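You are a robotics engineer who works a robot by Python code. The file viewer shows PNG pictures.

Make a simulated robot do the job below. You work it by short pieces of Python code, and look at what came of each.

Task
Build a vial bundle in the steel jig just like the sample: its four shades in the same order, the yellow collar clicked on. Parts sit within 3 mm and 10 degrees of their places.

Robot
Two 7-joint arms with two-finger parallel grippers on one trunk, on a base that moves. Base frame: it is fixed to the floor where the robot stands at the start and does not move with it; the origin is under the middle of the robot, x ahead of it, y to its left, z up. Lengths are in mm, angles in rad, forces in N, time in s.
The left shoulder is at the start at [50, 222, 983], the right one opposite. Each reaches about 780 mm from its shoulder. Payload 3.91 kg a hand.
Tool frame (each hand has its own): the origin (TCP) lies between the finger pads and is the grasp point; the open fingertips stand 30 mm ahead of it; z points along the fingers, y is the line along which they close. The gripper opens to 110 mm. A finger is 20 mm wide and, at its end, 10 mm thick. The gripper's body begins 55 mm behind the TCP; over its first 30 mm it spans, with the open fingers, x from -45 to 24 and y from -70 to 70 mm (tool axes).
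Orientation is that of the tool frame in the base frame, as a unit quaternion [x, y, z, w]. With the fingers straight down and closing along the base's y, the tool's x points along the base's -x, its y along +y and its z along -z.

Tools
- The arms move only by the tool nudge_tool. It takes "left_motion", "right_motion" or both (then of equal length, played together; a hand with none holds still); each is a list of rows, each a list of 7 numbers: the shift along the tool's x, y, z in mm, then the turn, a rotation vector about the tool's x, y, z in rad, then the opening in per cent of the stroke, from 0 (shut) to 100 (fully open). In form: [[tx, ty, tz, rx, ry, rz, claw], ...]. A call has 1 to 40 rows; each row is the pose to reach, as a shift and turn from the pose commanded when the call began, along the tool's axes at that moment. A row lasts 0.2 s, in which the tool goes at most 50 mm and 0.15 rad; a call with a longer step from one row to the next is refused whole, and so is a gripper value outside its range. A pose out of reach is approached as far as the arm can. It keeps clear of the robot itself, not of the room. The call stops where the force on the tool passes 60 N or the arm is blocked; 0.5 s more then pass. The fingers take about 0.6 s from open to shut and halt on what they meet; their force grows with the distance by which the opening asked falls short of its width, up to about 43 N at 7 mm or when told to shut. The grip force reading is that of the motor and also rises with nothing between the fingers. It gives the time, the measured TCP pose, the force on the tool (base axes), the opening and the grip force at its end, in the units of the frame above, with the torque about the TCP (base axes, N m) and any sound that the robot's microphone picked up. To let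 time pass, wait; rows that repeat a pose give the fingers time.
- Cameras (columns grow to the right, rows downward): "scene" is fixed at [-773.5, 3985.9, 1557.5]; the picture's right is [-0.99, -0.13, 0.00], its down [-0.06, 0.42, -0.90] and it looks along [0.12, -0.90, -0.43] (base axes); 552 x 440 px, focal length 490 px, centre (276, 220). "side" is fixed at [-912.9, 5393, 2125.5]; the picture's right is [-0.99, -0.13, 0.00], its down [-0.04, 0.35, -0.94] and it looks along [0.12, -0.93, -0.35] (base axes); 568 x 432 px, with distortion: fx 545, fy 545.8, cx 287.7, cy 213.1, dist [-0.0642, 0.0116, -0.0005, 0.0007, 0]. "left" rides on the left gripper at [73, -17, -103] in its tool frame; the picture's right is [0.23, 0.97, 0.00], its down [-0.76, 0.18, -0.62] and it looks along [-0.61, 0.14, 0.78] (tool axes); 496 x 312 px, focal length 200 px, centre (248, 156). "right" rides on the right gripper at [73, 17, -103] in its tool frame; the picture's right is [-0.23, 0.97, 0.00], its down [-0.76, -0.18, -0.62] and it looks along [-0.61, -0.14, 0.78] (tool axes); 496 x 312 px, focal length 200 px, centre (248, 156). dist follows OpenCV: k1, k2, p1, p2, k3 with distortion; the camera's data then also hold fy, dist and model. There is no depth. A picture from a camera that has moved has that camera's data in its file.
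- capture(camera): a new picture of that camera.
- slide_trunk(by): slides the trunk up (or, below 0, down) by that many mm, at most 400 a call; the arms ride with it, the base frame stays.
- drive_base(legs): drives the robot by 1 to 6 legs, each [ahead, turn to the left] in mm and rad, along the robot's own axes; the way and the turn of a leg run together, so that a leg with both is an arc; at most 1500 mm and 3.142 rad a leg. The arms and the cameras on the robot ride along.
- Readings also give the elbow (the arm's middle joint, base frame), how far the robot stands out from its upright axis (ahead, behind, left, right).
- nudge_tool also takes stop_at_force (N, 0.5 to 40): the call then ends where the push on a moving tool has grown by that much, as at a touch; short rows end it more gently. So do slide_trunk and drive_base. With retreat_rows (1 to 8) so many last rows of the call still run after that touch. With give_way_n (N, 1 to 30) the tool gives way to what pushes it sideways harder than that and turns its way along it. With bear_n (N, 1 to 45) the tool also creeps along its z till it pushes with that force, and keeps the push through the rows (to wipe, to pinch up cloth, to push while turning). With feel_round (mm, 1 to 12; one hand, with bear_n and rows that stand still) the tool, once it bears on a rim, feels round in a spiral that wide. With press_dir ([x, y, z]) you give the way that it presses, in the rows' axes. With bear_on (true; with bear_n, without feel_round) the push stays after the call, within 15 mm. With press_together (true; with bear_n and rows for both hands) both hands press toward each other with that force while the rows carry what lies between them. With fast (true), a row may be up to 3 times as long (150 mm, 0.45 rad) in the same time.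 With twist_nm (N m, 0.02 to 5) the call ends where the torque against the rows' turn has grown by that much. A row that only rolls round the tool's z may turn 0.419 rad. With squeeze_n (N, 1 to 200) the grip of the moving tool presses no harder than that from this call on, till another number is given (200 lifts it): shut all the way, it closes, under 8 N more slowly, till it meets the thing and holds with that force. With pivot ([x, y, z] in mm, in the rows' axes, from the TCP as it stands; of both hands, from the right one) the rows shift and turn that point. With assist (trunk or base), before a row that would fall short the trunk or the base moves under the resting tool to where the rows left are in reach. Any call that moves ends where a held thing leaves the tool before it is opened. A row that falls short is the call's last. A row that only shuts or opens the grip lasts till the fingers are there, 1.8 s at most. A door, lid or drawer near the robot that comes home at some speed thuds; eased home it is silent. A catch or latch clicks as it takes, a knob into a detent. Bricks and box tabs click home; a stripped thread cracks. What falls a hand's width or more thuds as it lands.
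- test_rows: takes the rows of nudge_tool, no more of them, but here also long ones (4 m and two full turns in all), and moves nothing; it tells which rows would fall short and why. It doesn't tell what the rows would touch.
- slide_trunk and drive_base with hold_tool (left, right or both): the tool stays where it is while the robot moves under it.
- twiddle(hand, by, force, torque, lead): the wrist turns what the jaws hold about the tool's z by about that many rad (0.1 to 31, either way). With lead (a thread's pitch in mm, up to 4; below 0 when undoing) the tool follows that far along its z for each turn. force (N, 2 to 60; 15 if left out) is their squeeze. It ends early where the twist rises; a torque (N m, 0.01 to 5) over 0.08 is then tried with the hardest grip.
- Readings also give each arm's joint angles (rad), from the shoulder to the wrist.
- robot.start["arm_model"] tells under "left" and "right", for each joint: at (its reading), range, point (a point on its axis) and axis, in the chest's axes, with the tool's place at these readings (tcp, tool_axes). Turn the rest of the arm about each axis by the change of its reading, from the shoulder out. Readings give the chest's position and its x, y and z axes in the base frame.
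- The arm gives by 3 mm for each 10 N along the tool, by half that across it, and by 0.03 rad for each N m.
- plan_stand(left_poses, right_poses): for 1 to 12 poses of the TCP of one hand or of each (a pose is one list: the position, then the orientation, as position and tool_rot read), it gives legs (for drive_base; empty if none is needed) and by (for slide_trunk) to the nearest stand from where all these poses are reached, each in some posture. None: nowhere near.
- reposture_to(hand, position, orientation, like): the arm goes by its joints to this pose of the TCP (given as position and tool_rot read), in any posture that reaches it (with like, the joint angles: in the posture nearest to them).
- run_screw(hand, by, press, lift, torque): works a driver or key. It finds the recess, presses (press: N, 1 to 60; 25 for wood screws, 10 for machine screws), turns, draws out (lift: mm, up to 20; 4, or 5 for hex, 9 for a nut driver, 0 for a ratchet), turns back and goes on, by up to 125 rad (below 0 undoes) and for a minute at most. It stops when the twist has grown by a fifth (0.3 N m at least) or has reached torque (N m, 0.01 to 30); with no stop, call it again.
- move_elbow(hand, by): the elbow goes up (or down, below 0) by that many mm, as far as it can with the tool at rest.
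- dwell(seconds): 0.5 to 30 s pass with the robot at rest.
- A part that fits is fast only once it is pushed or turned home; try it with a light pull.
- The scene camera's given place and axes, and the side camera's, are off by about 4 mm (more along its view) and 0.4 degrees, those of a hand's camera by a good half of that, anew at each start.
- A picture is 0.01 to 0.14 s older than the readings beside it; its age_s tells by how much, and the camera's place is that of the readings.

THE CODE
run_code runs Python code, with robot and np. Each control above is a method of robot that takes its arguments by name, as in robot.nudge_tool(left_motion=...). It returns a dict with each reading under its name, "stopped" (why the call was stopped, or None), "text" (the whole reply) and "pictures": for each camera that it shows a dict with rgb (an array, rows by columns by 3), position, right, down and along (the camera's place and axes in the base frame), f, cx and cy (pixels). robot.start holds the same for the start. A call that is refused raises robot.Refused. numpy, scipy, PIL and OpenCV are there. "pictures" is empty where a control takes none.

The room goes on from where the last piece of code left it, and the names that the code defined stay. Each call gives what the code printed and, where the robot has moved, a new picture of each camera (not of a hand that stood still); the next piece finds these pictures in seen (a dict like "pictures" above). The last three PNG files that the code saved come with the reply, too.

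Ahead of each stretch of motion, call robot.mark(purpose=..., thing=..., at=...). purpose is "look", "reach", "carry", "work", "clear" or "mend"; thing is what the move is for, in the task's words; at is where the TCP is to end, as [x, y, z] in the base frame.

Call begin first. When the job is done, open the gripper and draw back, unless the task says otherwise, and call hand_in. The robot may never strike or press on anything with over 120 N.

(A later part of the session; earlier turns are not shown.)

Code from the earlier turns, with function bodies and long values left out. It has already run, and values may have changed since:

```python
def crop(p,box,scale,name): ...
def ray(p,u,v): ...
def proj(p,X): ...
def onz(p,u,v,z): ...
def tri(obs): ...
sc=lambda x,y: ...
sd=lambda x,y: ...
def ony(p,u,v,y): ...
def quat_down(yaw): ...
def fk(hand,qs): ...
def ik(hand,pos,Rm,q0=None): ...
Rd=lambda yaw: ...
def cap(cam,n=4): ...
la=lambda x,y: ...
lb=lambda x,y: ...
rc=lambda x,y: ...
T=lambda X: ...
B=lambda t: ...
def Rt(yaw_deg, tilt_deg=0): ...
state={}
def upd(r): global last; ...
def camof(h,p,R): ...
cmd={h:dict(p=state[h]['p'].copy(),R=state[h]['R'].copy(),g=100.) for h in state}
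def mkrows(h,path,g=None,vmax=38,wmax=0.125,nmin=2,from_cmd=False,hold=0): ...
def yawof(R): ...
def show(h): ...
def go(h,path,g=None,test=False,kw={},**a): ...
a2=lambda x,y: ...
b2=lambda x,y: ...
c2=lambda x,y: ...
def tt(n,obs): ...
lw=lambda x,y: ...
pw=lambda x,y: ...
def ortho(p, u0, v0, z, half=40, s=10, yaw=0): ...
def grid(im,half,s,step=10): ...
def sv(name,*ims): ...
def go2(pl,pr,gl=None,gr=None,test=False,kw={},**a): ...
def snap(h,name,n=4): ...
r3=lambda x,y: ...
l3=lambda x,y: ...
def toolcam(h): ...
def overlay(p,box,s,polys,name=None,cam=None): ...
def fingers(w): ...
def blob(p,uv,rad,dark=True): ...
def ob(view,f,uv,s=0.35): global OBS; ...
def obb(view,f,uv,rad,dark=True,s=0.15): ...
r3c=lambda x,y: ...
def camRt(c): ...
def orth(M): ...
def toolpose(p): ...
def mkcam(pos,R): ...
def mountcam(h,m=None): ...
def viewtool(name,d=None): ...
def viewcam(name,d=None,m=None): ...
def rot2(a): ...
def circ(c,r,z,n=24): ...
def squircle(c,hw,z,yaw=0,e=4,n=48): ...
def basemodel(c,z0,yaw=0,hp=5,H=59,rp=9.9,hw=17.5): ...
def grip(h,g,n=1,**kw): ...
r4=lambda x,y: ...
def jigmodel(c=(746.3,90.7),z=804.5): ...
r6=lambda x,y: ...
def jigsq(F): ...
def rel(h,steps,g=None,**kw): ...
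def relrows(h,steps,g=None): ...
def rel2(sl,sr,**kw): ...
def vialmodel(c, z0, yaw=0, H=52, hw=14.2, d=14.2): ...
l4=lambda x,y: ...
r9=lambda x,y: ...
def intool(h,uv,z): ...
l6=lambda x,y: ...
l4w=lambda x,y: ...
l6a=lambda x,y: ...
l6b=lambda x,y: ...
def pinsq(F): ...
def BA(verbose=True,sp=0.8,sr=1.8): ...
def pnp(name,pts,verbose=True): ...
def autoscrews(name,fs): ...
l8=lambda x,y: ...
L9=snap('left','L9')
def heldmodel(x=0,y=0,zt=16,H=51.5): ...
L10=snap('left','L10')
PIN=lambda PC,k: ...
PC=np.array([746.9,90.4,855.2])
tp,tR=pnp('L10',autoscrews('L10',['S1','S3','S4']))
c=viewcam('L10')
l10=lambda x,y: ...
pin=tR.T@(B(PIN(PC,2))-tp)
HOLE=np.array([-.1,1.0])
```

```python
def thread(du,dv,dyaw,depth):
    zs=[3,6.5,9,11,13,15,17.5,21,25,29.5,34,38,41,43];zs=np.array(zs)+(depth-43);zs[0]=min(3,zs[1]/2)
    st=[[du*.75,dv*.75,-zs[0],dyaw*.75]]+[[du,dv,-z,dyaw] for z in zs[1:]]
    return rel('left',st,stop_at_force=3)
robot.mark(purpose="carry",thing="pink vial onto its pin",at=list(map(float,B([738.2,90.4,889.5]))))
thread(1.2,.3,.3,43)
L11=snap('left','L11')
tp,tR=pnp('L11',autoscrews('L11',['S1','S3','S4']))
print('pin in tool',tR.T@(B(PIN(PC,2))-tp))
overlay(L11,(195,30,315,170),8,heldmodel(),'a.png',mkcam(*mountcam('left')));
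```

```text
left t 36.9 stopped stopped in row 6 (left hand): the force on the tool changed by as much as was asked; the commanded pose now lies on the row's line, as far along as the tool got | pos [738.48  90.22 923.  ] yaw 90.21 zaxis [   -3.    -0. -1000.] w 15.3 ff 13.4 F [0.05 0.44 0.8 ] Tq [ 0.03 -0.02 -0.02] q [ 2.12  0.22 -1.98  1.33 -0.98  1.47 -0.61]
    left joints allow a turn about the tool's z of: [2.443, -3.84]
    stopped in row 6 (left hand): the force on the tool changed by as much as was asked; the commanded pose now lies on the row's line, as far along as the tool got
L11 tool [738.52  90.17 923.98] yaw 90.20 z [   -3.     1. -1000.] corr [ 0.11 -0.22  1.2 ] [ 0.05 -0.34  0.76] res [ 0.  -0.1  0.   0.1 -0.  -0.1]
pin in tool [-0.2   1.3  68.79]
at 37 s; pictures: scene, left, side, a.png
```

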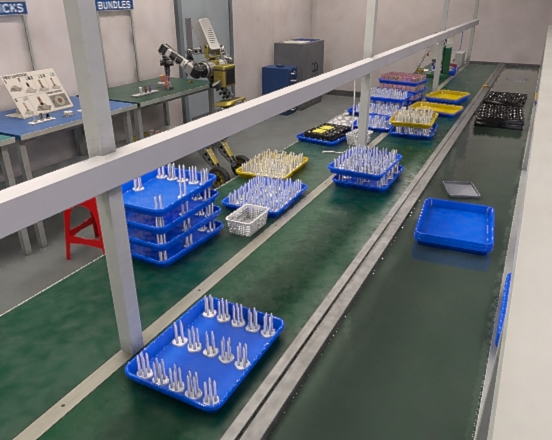

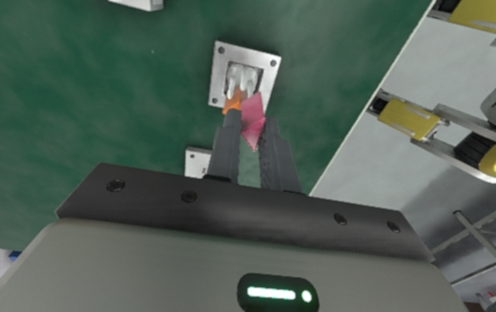

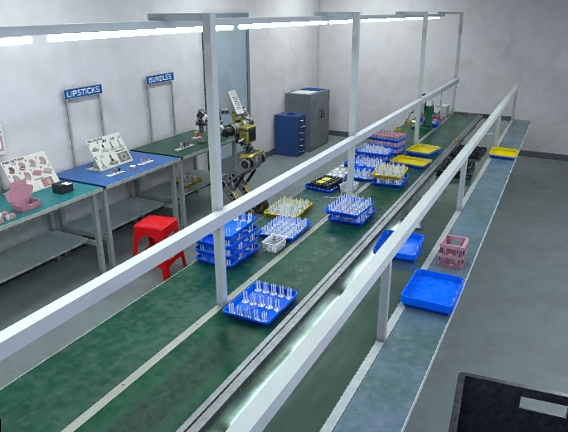

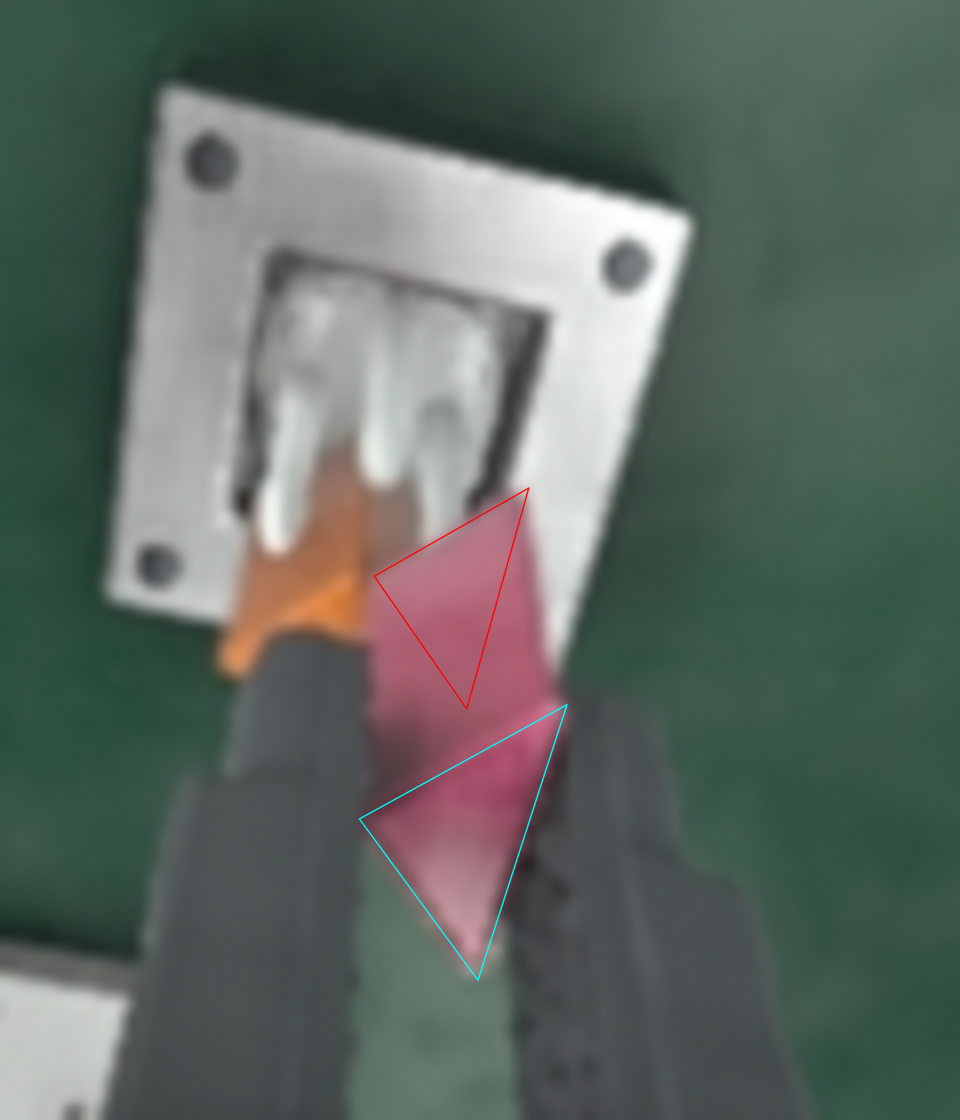

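```python
robot.mark(purpose="mend",thing="pink vial onto its pin",at=list(map(float,B([737.5,90.3,889.5]))))
st=[[-.6,0,.8],[-1.1,.1,.6]]+[[-1.1,.1,-z] for z in (.8,2.3,3.8,5.5,7.5,10,13.5,17.5,22,26.5,30.5,33.5)]
rel('left',st,stop_at_force=3.5)
L12=snap('left','L12')
tp,tR=pnp('L12',autoscrews('L12',['S1','S3','S4']))
print('pin in tool',tR.T@(B(PIN(PC,2))-tp))
overlay(L12,(195,30,315,170),8,heldmodel(),'a.png',mkcam(*mountcam('left')));
```

```text
left t 38.6 stopped stopped in row 6 (left hand): the force on the tool changed by as much as was asked; the commanded pose now lies on the row's line, as far along as the tool got | pos [738.34  89.74 922.9 ] yaw 90.05 zaxis [   -4.     1. -1000.] w 15.3 ff 12.5 F [-0.01 -0.85  0.8 ] Tq [-0.03 -0.03 -0.02] q [ 2.12  0.22 -1.98  1.33 -0.98  1.47 -0.61]
    left joints allow a turn about the tool's z of: [2.443, -3.84]
    stopped in row 6 (left hand): the force on the tool changed by as much as was asked; the commanded pose now lies on the row's line, as far along as the tool got
L12 tool [738.48  89.87 923.65] yaw 90.12 z [   -3.     1. -1000.] corr [ 0.19 -0.1   0.93] [-0.02 -0.3   0.98] res [ 0.  -0.1  0.   0.1 -0.1 -0. ]
pin in tool [-0.45  1.21 68.46]
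at 39 s; pictures: scene, side, a.png
```

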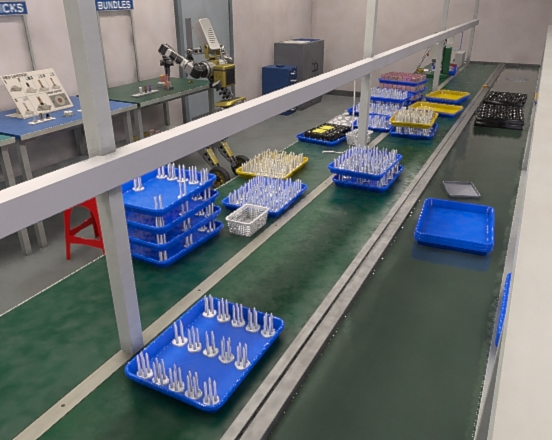

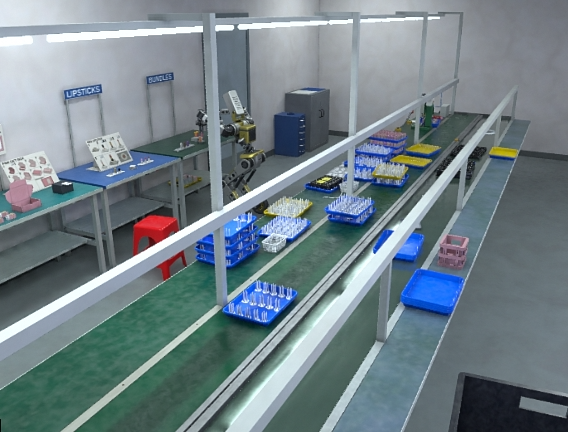

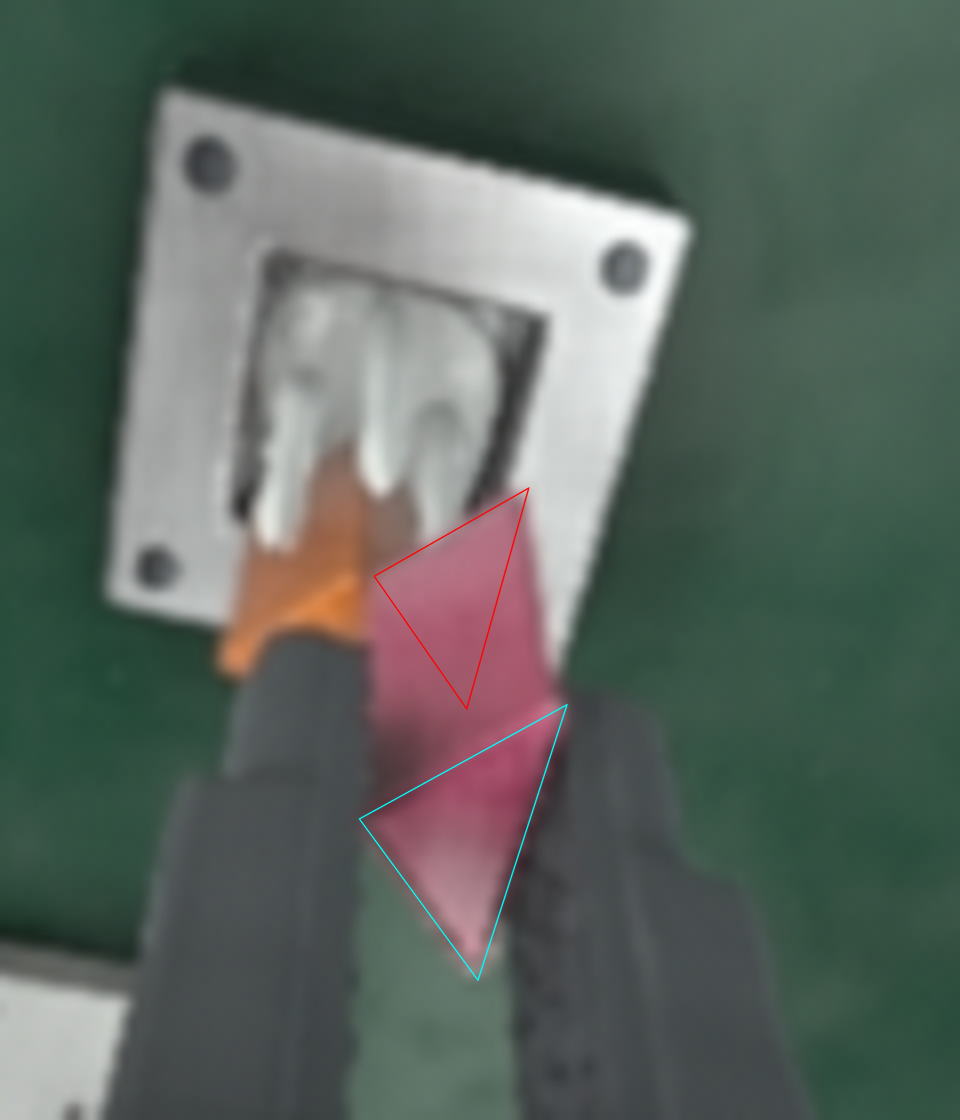

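```python
robot.mark(purpose="mend",thing="pink vial onto its pin",at=list(map(float,B([737.4,90.1,925.5]))))
rel('left',[[-.2,0,1.8],[-.6,.2,2.4]])
L13=snap('left','L13')
tp,tR=pnp('L13',autoscrews('L13',['S1','S3','S4']))
print('pin in tool',tR.T@(B(PIN(PC,2))-tp))
c=viewcam('L13')
a=overlay(c,(215,55,275,125),14,[([B(PIN(PC,k))],(0,0,255)) for k in range(4)]+[([tp+tR@np.array(q) for q in P_],col) for P_,col in heldmodel()])
sv('a.png',a,overlay(c,(215,55,275,125),14,[]))
```

```text
left t 39.2 stopped None | pos [737.98  90.99 926.3 ] yaw 90.05 zaxis [   -4.     1. -1000.] w 15.3 ff 12.5 F [ 0.32  0.01 -0.5 ] Tq [ 0.02 -0.    0.  ] q [ 2.13  0.23 -1.98  1.33 -0.98  1.48 -0.61]
    left joints allow a turn about the tool's z of: [2.443, -3.84]
L13 tool [737.88  90.8  926.18] yaw 90.07 z [   -4.     1. -1000.] corr [ 0.28 -0.09  0.12] [ 0.01 -0.31  0.64] res [-0.  -0.1  0.   0.1  0.   0. ]
pin in tool [ 0.46  0.53 70.99]
at 39 s; pictures: scene, side, a.png
```

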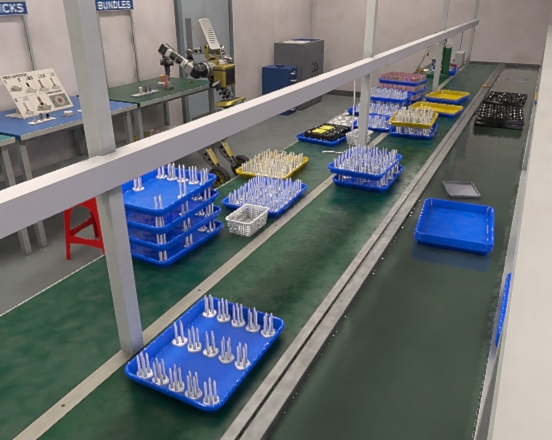

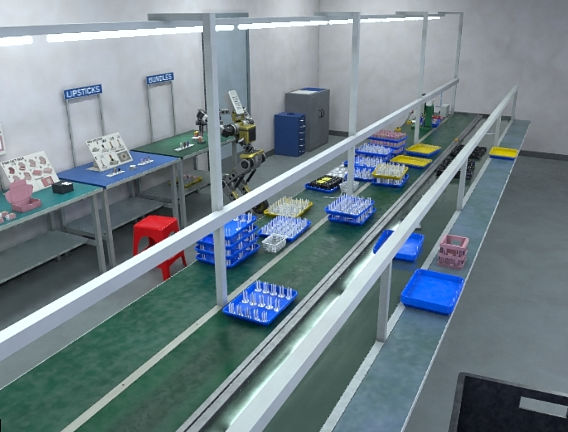

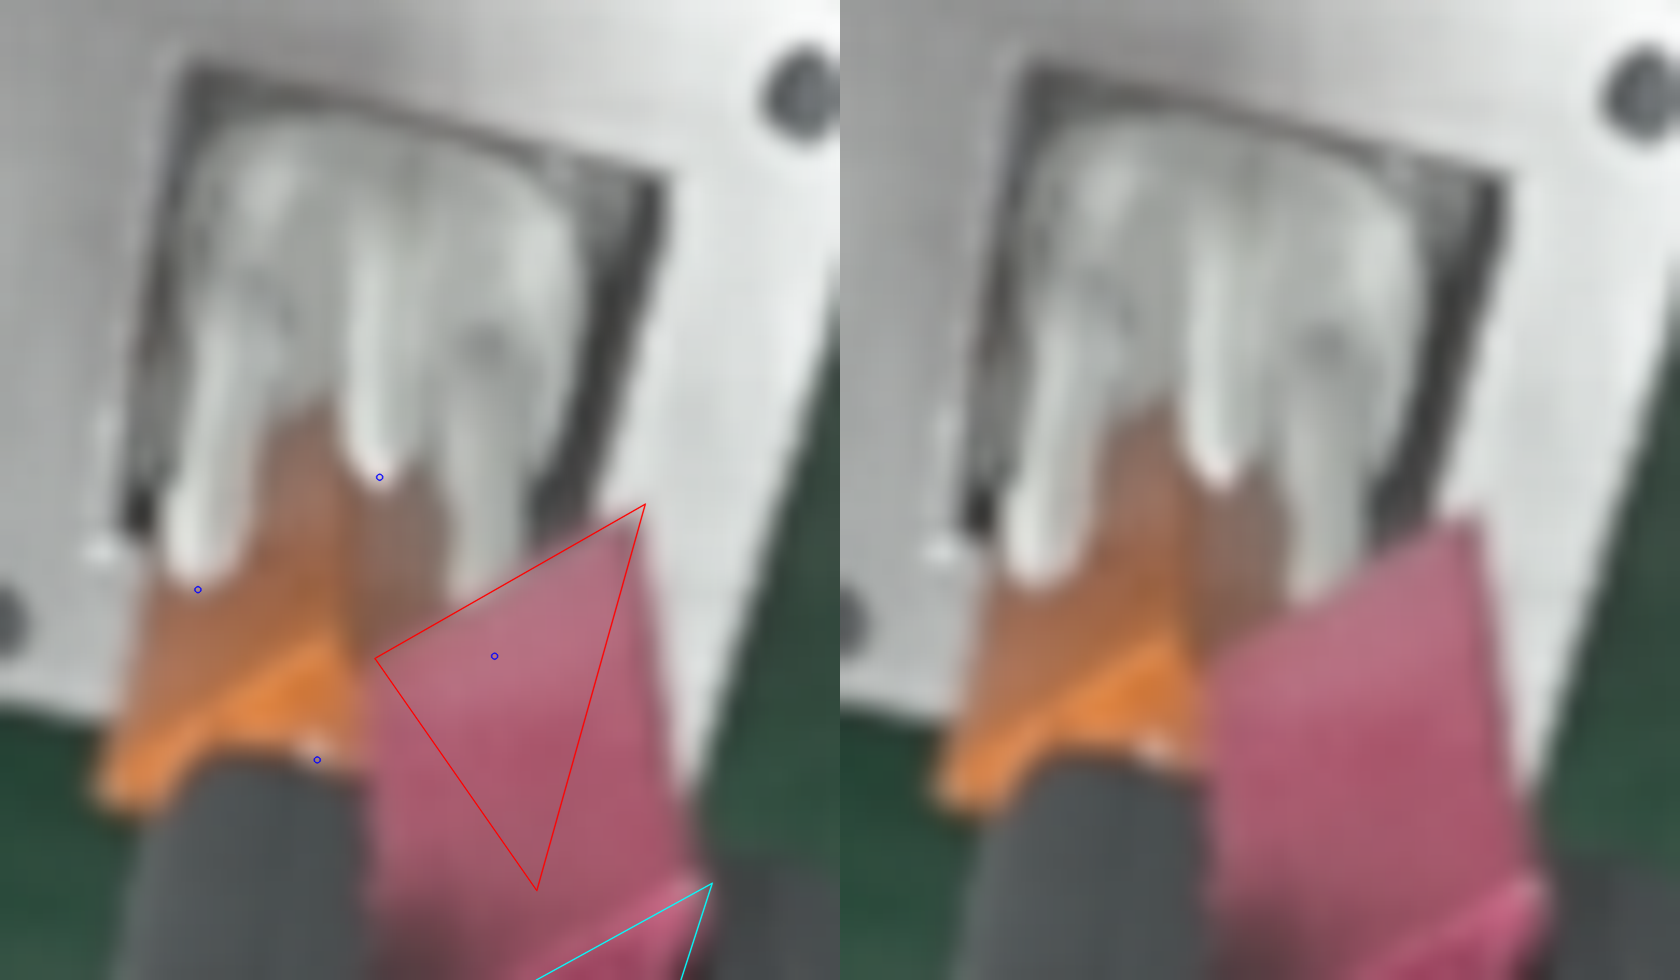

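```python
r=robot.capture(camera='left');print(r['text'])
def ft(h,n=40):
    o=[]
    for i in range(n):
        r=robot.capture(camera='side')
        if h+'_force' not in r: return None
        o.append(np.r_[T(np.array(r[h+'_force'])),T(np.array(r[h+'_torque']))*1000])
    return np.array(o)
o=ft('left',12);print(o)
```

```text
taken
None
at 39 s; pictures: none, as the robot has not moved
```

```python
robot.mark(purpose="carry",thing="pink vial onto its pin",at=list(map(float,B([737.5,90.1,889.7]))))
st=[[-.4,-.1,-z,.7] for z in (.8,2.2,3.6,5,6.5,8,10,13,16.5,20.5,25,29.5,33.5,36.5)]
rel('left',st,stop_at_force=3.5)
L14=snap('left','L14')
tp,tR=pnp('L14',autoscrews('L14',['S1','S3','S4']))
print('pin in tool',tR.T@(B(PIN(PC,2))-tp))
overlay(L14,(195,30,315,170),8,heldmodel(),'a.png',mkcam(*mountcam('left')));
```

```text
left t 42.4 stopped None | pos [738.18  90.75 888.1 ] yaw 90.62 zaxis [   -5.     3. -1000.] w 15.3 ff 13.1 F [ 0.07 -0.19 -0.6 ] Tq [-0.01 -0.    0.04] q [ 2.07  0.23 -2.    1.38 -1.02  1.4  -0.57]
    left joints allow a turn about the tool's z of: [2.443, -3.84]
L14 tool [737.74  90.35 888.64] yaw 90.66 z [   -4.     2. -1000.] corr [ 0.1 -1.   0.1] [-0.18 -0.06  1.06] res [-0.  -0.   0.1  0.1 -0.1 -0.1]
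pin in tool [ 0.03  0.54 33.44]
at 42 s; pictures: scene, left, side, a.png
```

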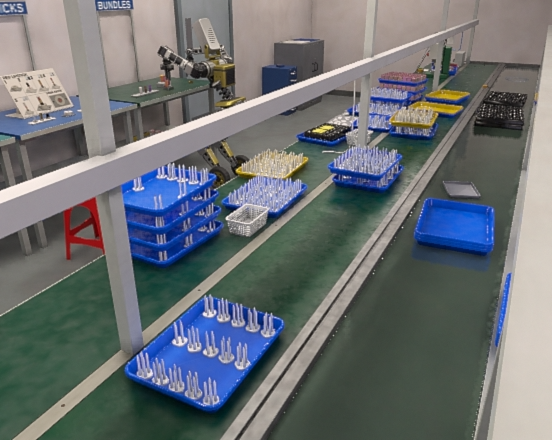

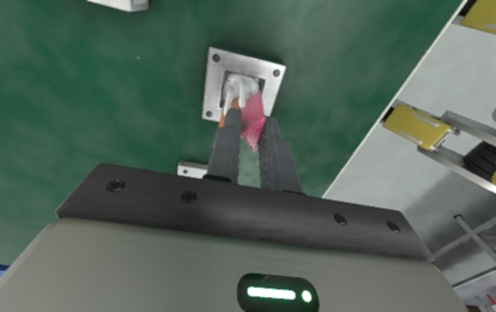

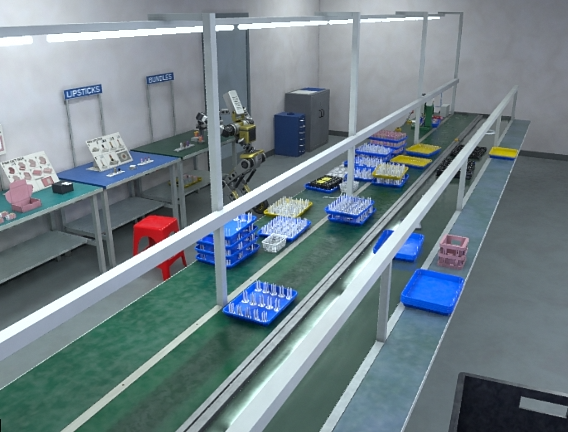

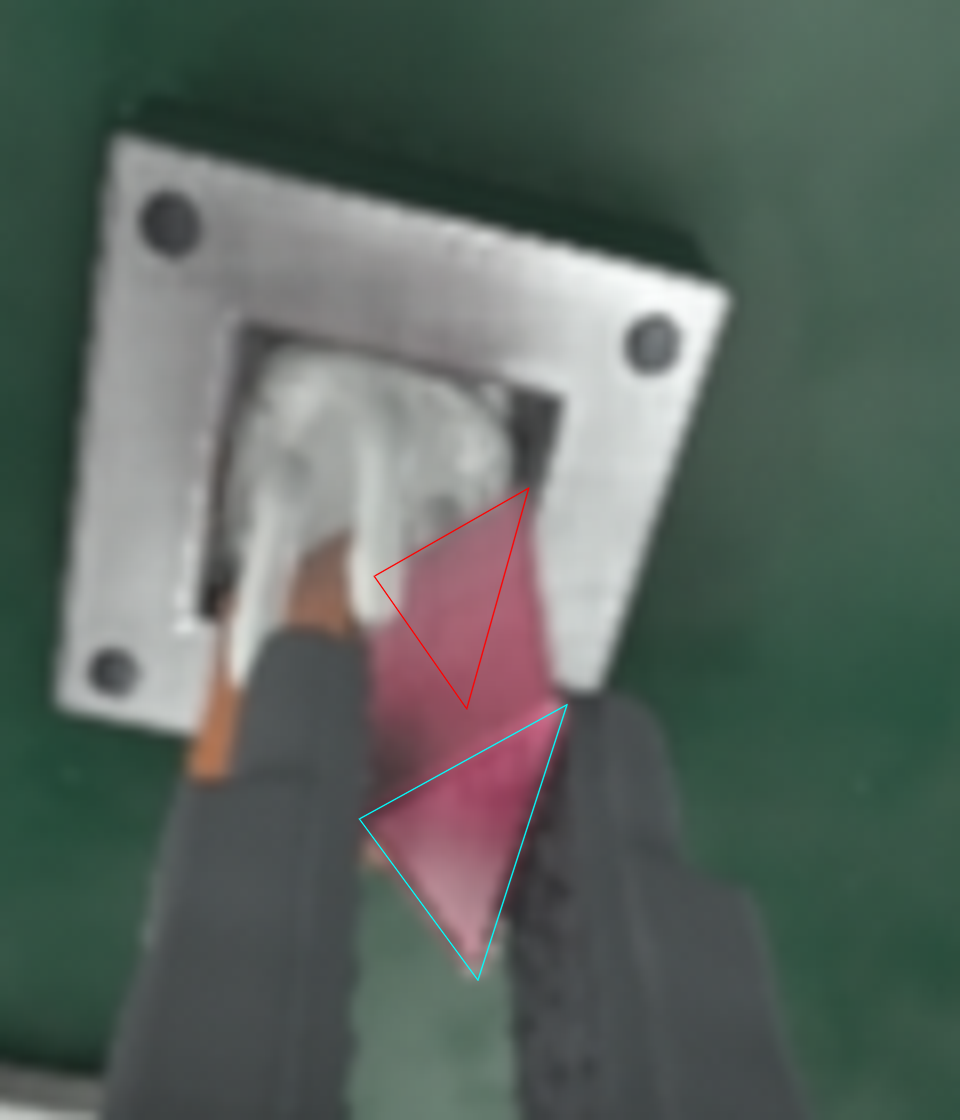

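```python
robot.mark(purpose="clear",thing="pink vial",at=list(map(float,state['left']['p'])))
rel('left',[[0,0,0,0,22]]*2)
L15=snap('left','L15')
tp,tR=pnp('L15',autoscrews('L15',['S1','S3','S4']))
c=viewcam('L15')
crop(L15,(195,30,315,170),8,'a.png')
sv('b.png',grid(ortho(c,PC[0],PC[1],854,25,16),25,16,5),ortho(c,PC[0],PC[1],854,25,16))
```

```text
left t 43.2 stopped None | pos [738.27  90.78 888.  ] yaw 90.62 zaxis [   -5.     3. -1000.] w 24.6 ff 0.1 F [-0.03 -1.08 -0.7 ] Tq [-0.02  0.02 -0.03] q [ 2.07  0.23 -2.    1.38 -1.02  1.4  -0.57]
    left joints allow a turn about the tool's z of: [2.443, -3.84]
L15 tool [737.85  90.44 888.58] yaw 90.66 z [   -4.     2. -1000.] corr [ 0.13 -1.    0.15] [-0.24 -0.02  1.04] res [-0.  -0.   0.1  0.1 -0.1 -0.1]
at 43 s; pictures: scene, left, side, a.png, b.png
```

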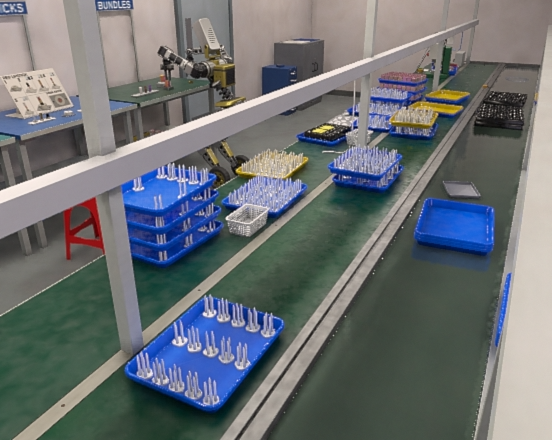

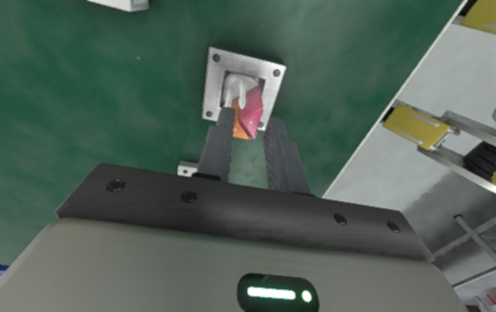

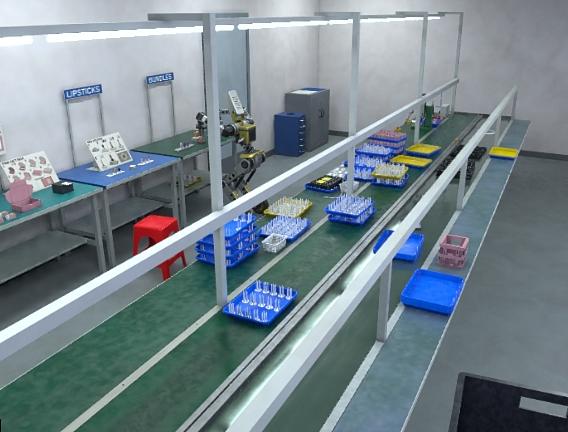

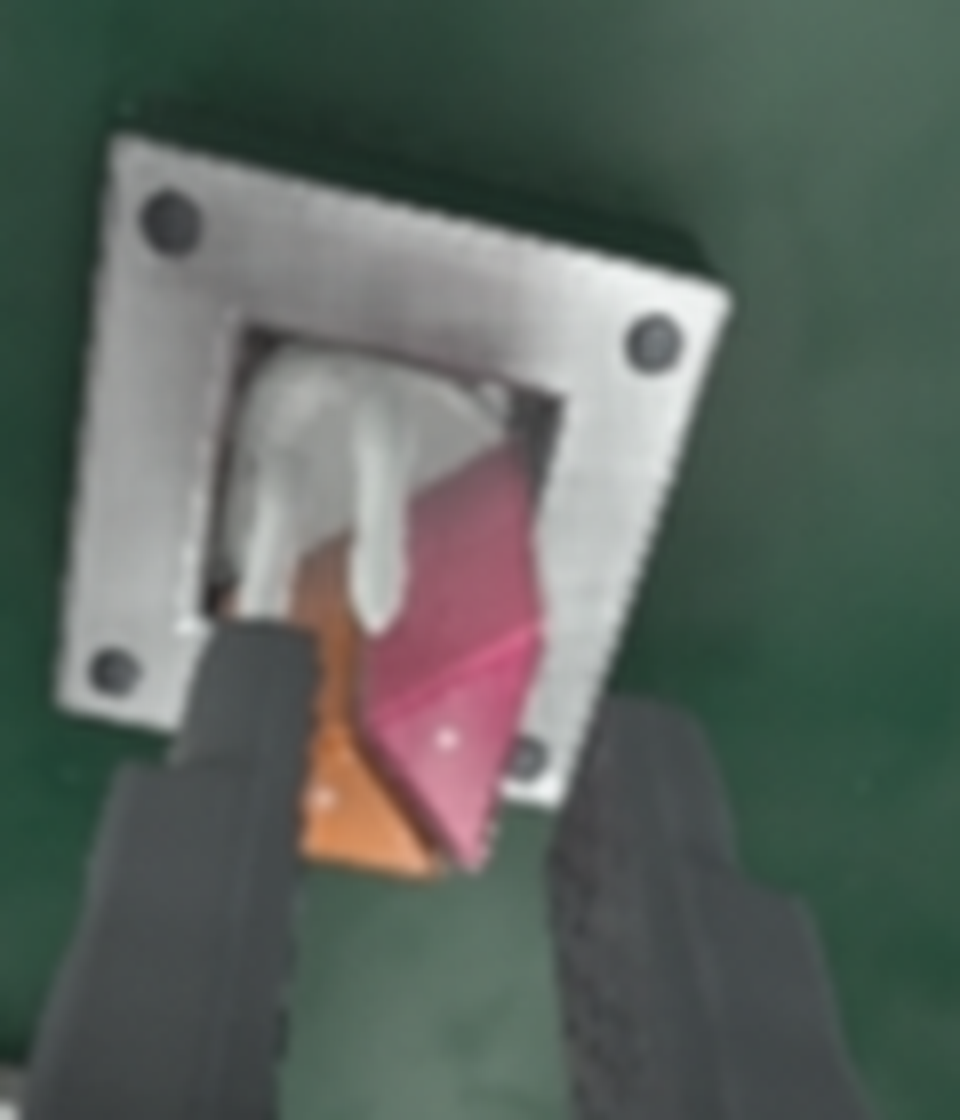

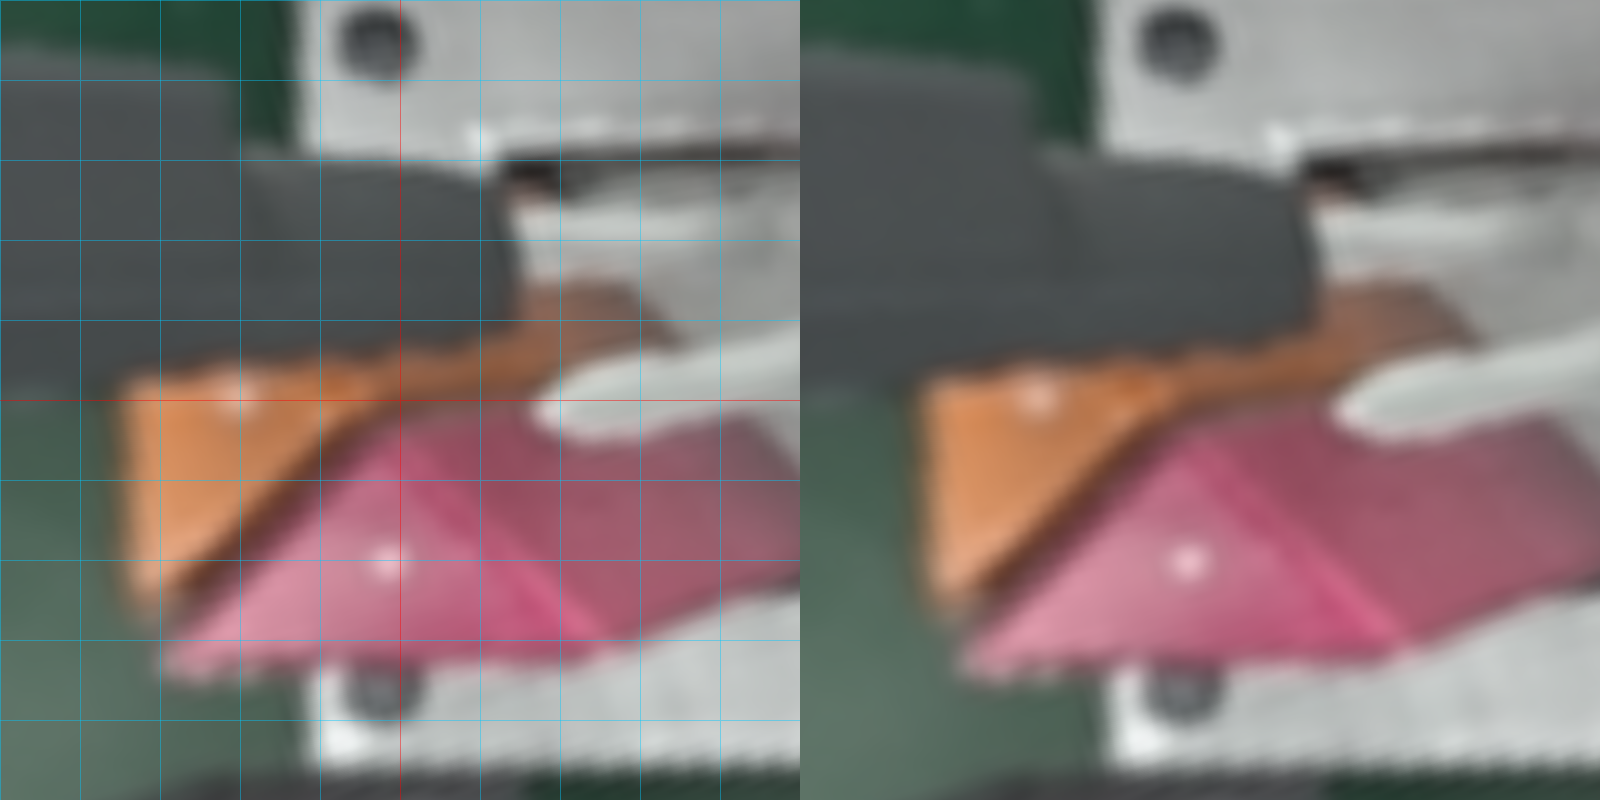

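```python
PC=np.array([746.7,90.8,855.2])
cmd['left']['p']=viewtool('L15')[0]
robot.mark(purpose="reach",thing="purple vial",at=list(map(float,B([775.4,295.8,861]))))
go('left',[([739,95,902],90.5),([772,280,900],90),([775.4,295.8,883],90),([775.4,295.8,861],90)],g=28,from_cmd=True)
L16=snap('left','L16')
overlay(L16,(200,70,310,170),9,heldmodel(),'a.png',mkcam(*mountcam('left')));
```

```text
left t 45.3 stopped None | pos [775.3  297.51 861.9 ] yaw 89.80 zaxis [   -5.     6. -1000.] w 30.3 ff 0.1 F [ 0.33 -0.62  0.2 ] Tq [-0.02  0.02  0.  ] q [ 2.05  0.67 -2.12  1.39 -1.17  1.43 -0.99]
    left joints allow a turn about the tool's z of: [1.92, -4.014]
at 45 s; pictures: scene, left, side, a.png
```

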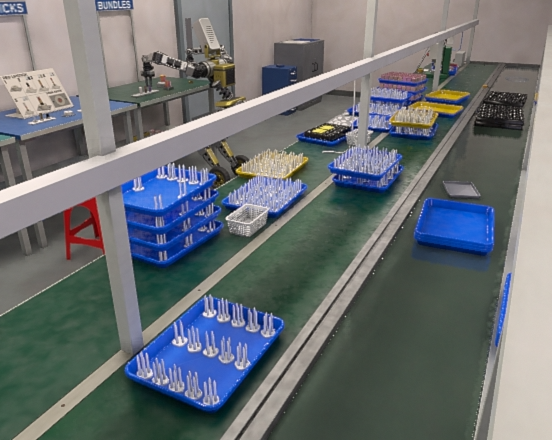

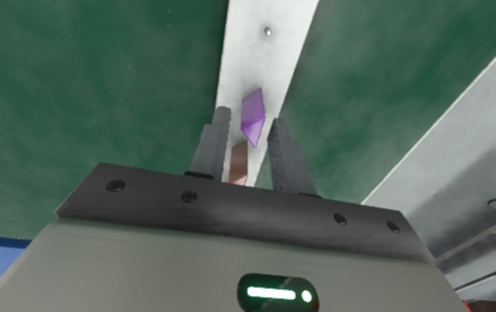

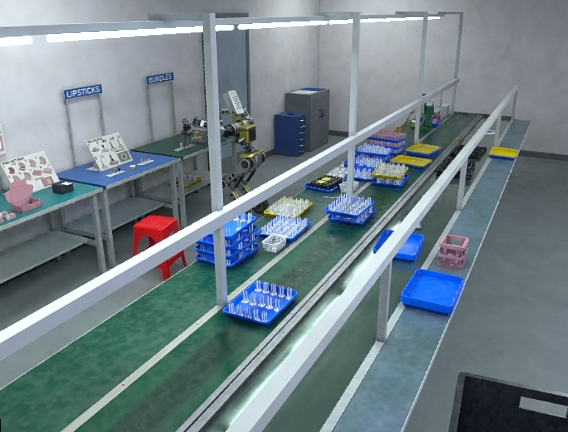

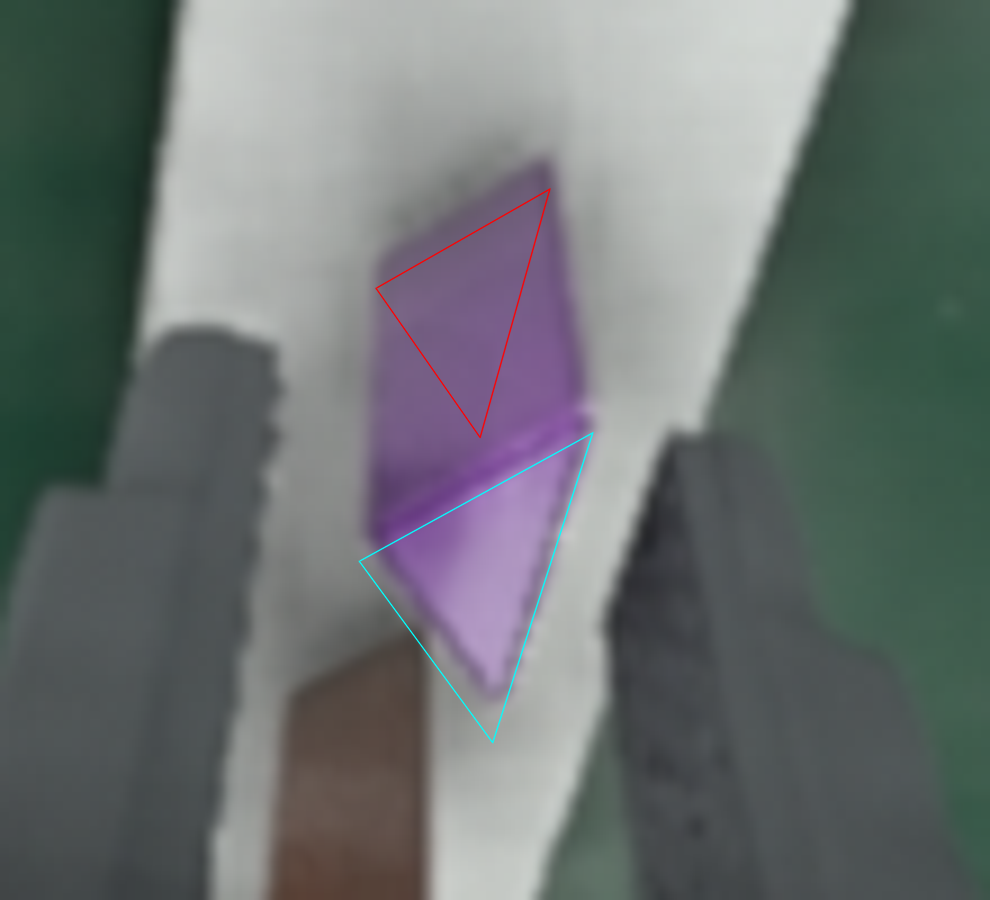

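```python
robot.mark(purpose="reach",thing="purple vial",at=list(map(float,B([775.3,295,861]))))
rel('left',[[0,-2.5,-.5,0,24],[0,-2.5,-.5,0,0]],squeeze_n=15)
L17=snap('left','L17')
overlay(L17,(200,70,310,170),9,heldmodel(),'a.png',mkcam(*mountcam('left')));
```

```text
left t 46.7 stopped None | pos [775.91 293.79 860.6 ] yaw 89.80 zaxis [   -2.     1. -1000.] w 15.6 ff 12.1 F [0.41 0.04 0.6 ] Tq [ 0.02 -0.02  0.01] q [ 2.04  0.67 -2.11  1.39 -1.17  1.42 -0.98]
    left joints allow a turn about the tool's z of: [2.094, -4.014]
at 47 s; pictures: scene, left, side, a.png
```

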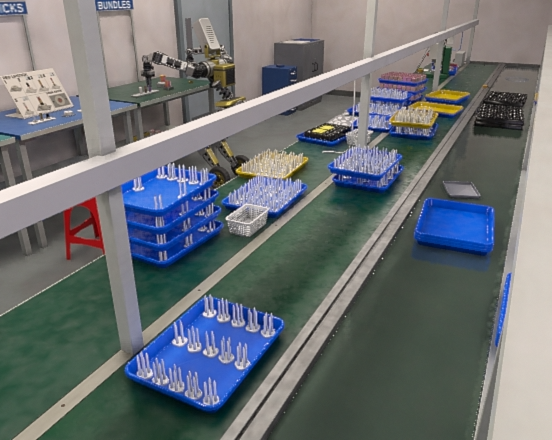

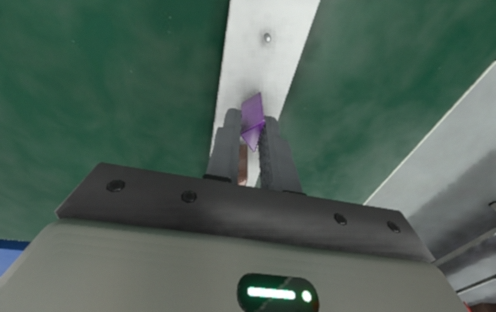

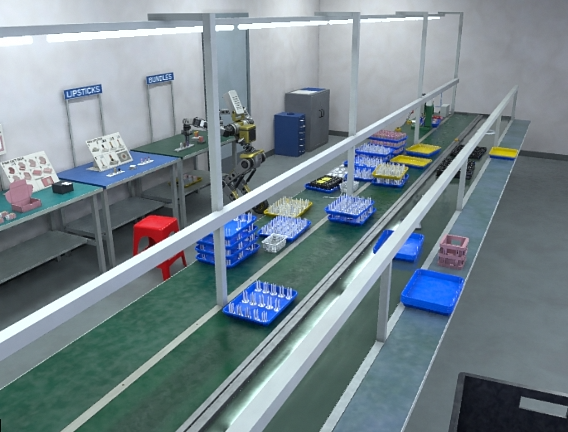

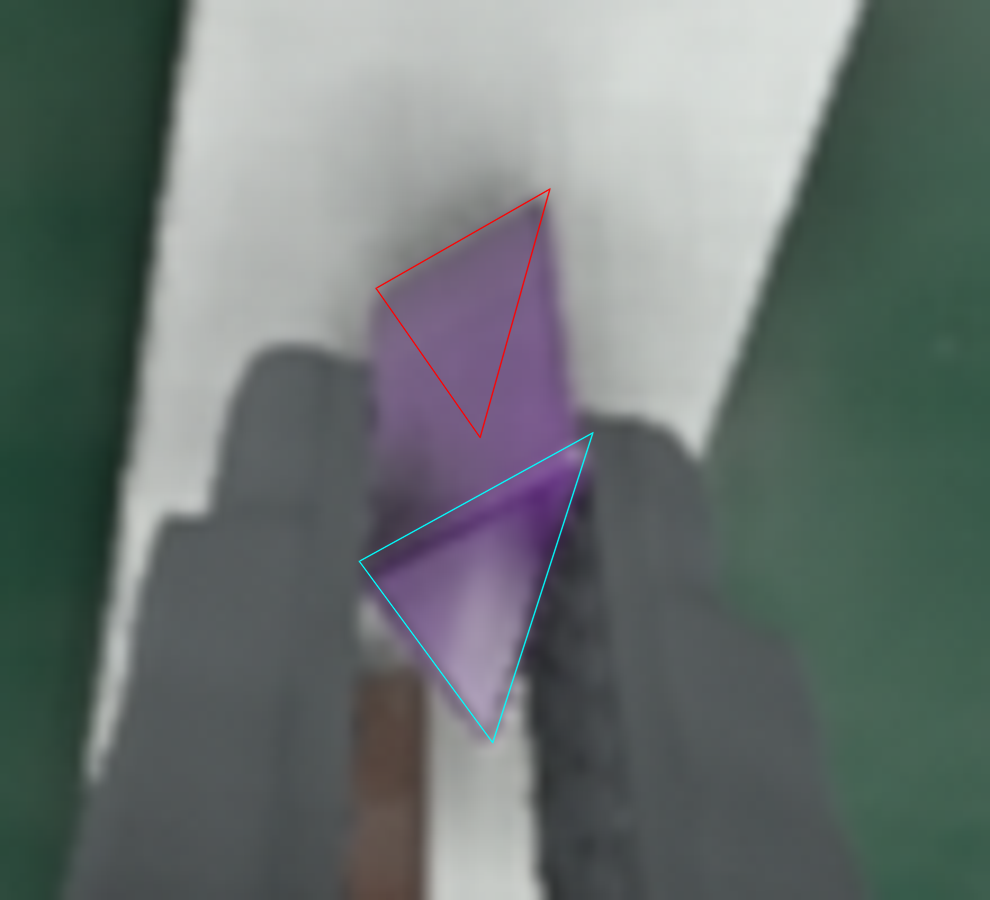

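```python
cmd['left']['p']=viewtool('L17')[0]
pth=[([775.6,294,884],90),([770,270,925],104),([749,100,943],172),([747.0,81.5,932],180.3)]
go('left',pth,from_cmd=True,vmax=32,wmax=.135,test=True)
robot.mark(purpose="carry",thing="purple vial to the right pin",at=list(map(float,B(pth[-1][0]))))
go('left',pth,from_cmd=True,vmax=32,wmax=.135)
L18=snap('left','L18')
tp,tR=pnp('L18',autoscrews('L18',['S2','S3','S4']))
print('pin in tool',tR.T@(B(PIN(PC,3))-tp))
def bundleview(name,fn='a.png',hx=0):
    c=viewcam(name);tp,tR=viewtool(name)
    a=overlay(c,(200,40,300,160),8,[([B(PIN(PC,k))],(0,0,255)) for k in range(4)]+jigmodel()[3:]+[([tp+tR@np.array(q) for q in P_],col) for P_,col in heldmodel(hx)])
    sv(fn,a,overlay(c,(200,40,300,160),8,[]))
bundleview('L18')
sv('b.png',grid(ortho(viewcam('L18'),PC[0],PC[1],854,25,16),25,16,5))
```

```text
16 every row is in reach
left t 50.3 stopped None | pos [745.47  78.61 931.7 ] yaw 179.96 zaxis [   -3.     6. -1000.] w 15.6 ff 12.4 F [-0.36  0.4   0.4 ] Tq [-0.    0.01 -0.03] q [ 2.23  0.12 -2.16  1.25 -0.78  1.41  0.86]
    left joints allow a turn about the tool's z of: [4.014, -2.269]
L18 tool [745.26  79.58 932.33] yaw 179.91 z [   -2.     6. -1000.] corr [-0.15  0.69  0.85] [ 0.28 -0.26 -0.15] res [-0.1 -0.1 -0.1  0.1  0.2  0. ]
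pin in tool [ 1.58 -0.92 77.14]
at 50 s; pictures: scene, left, side, a.png, b.png
```

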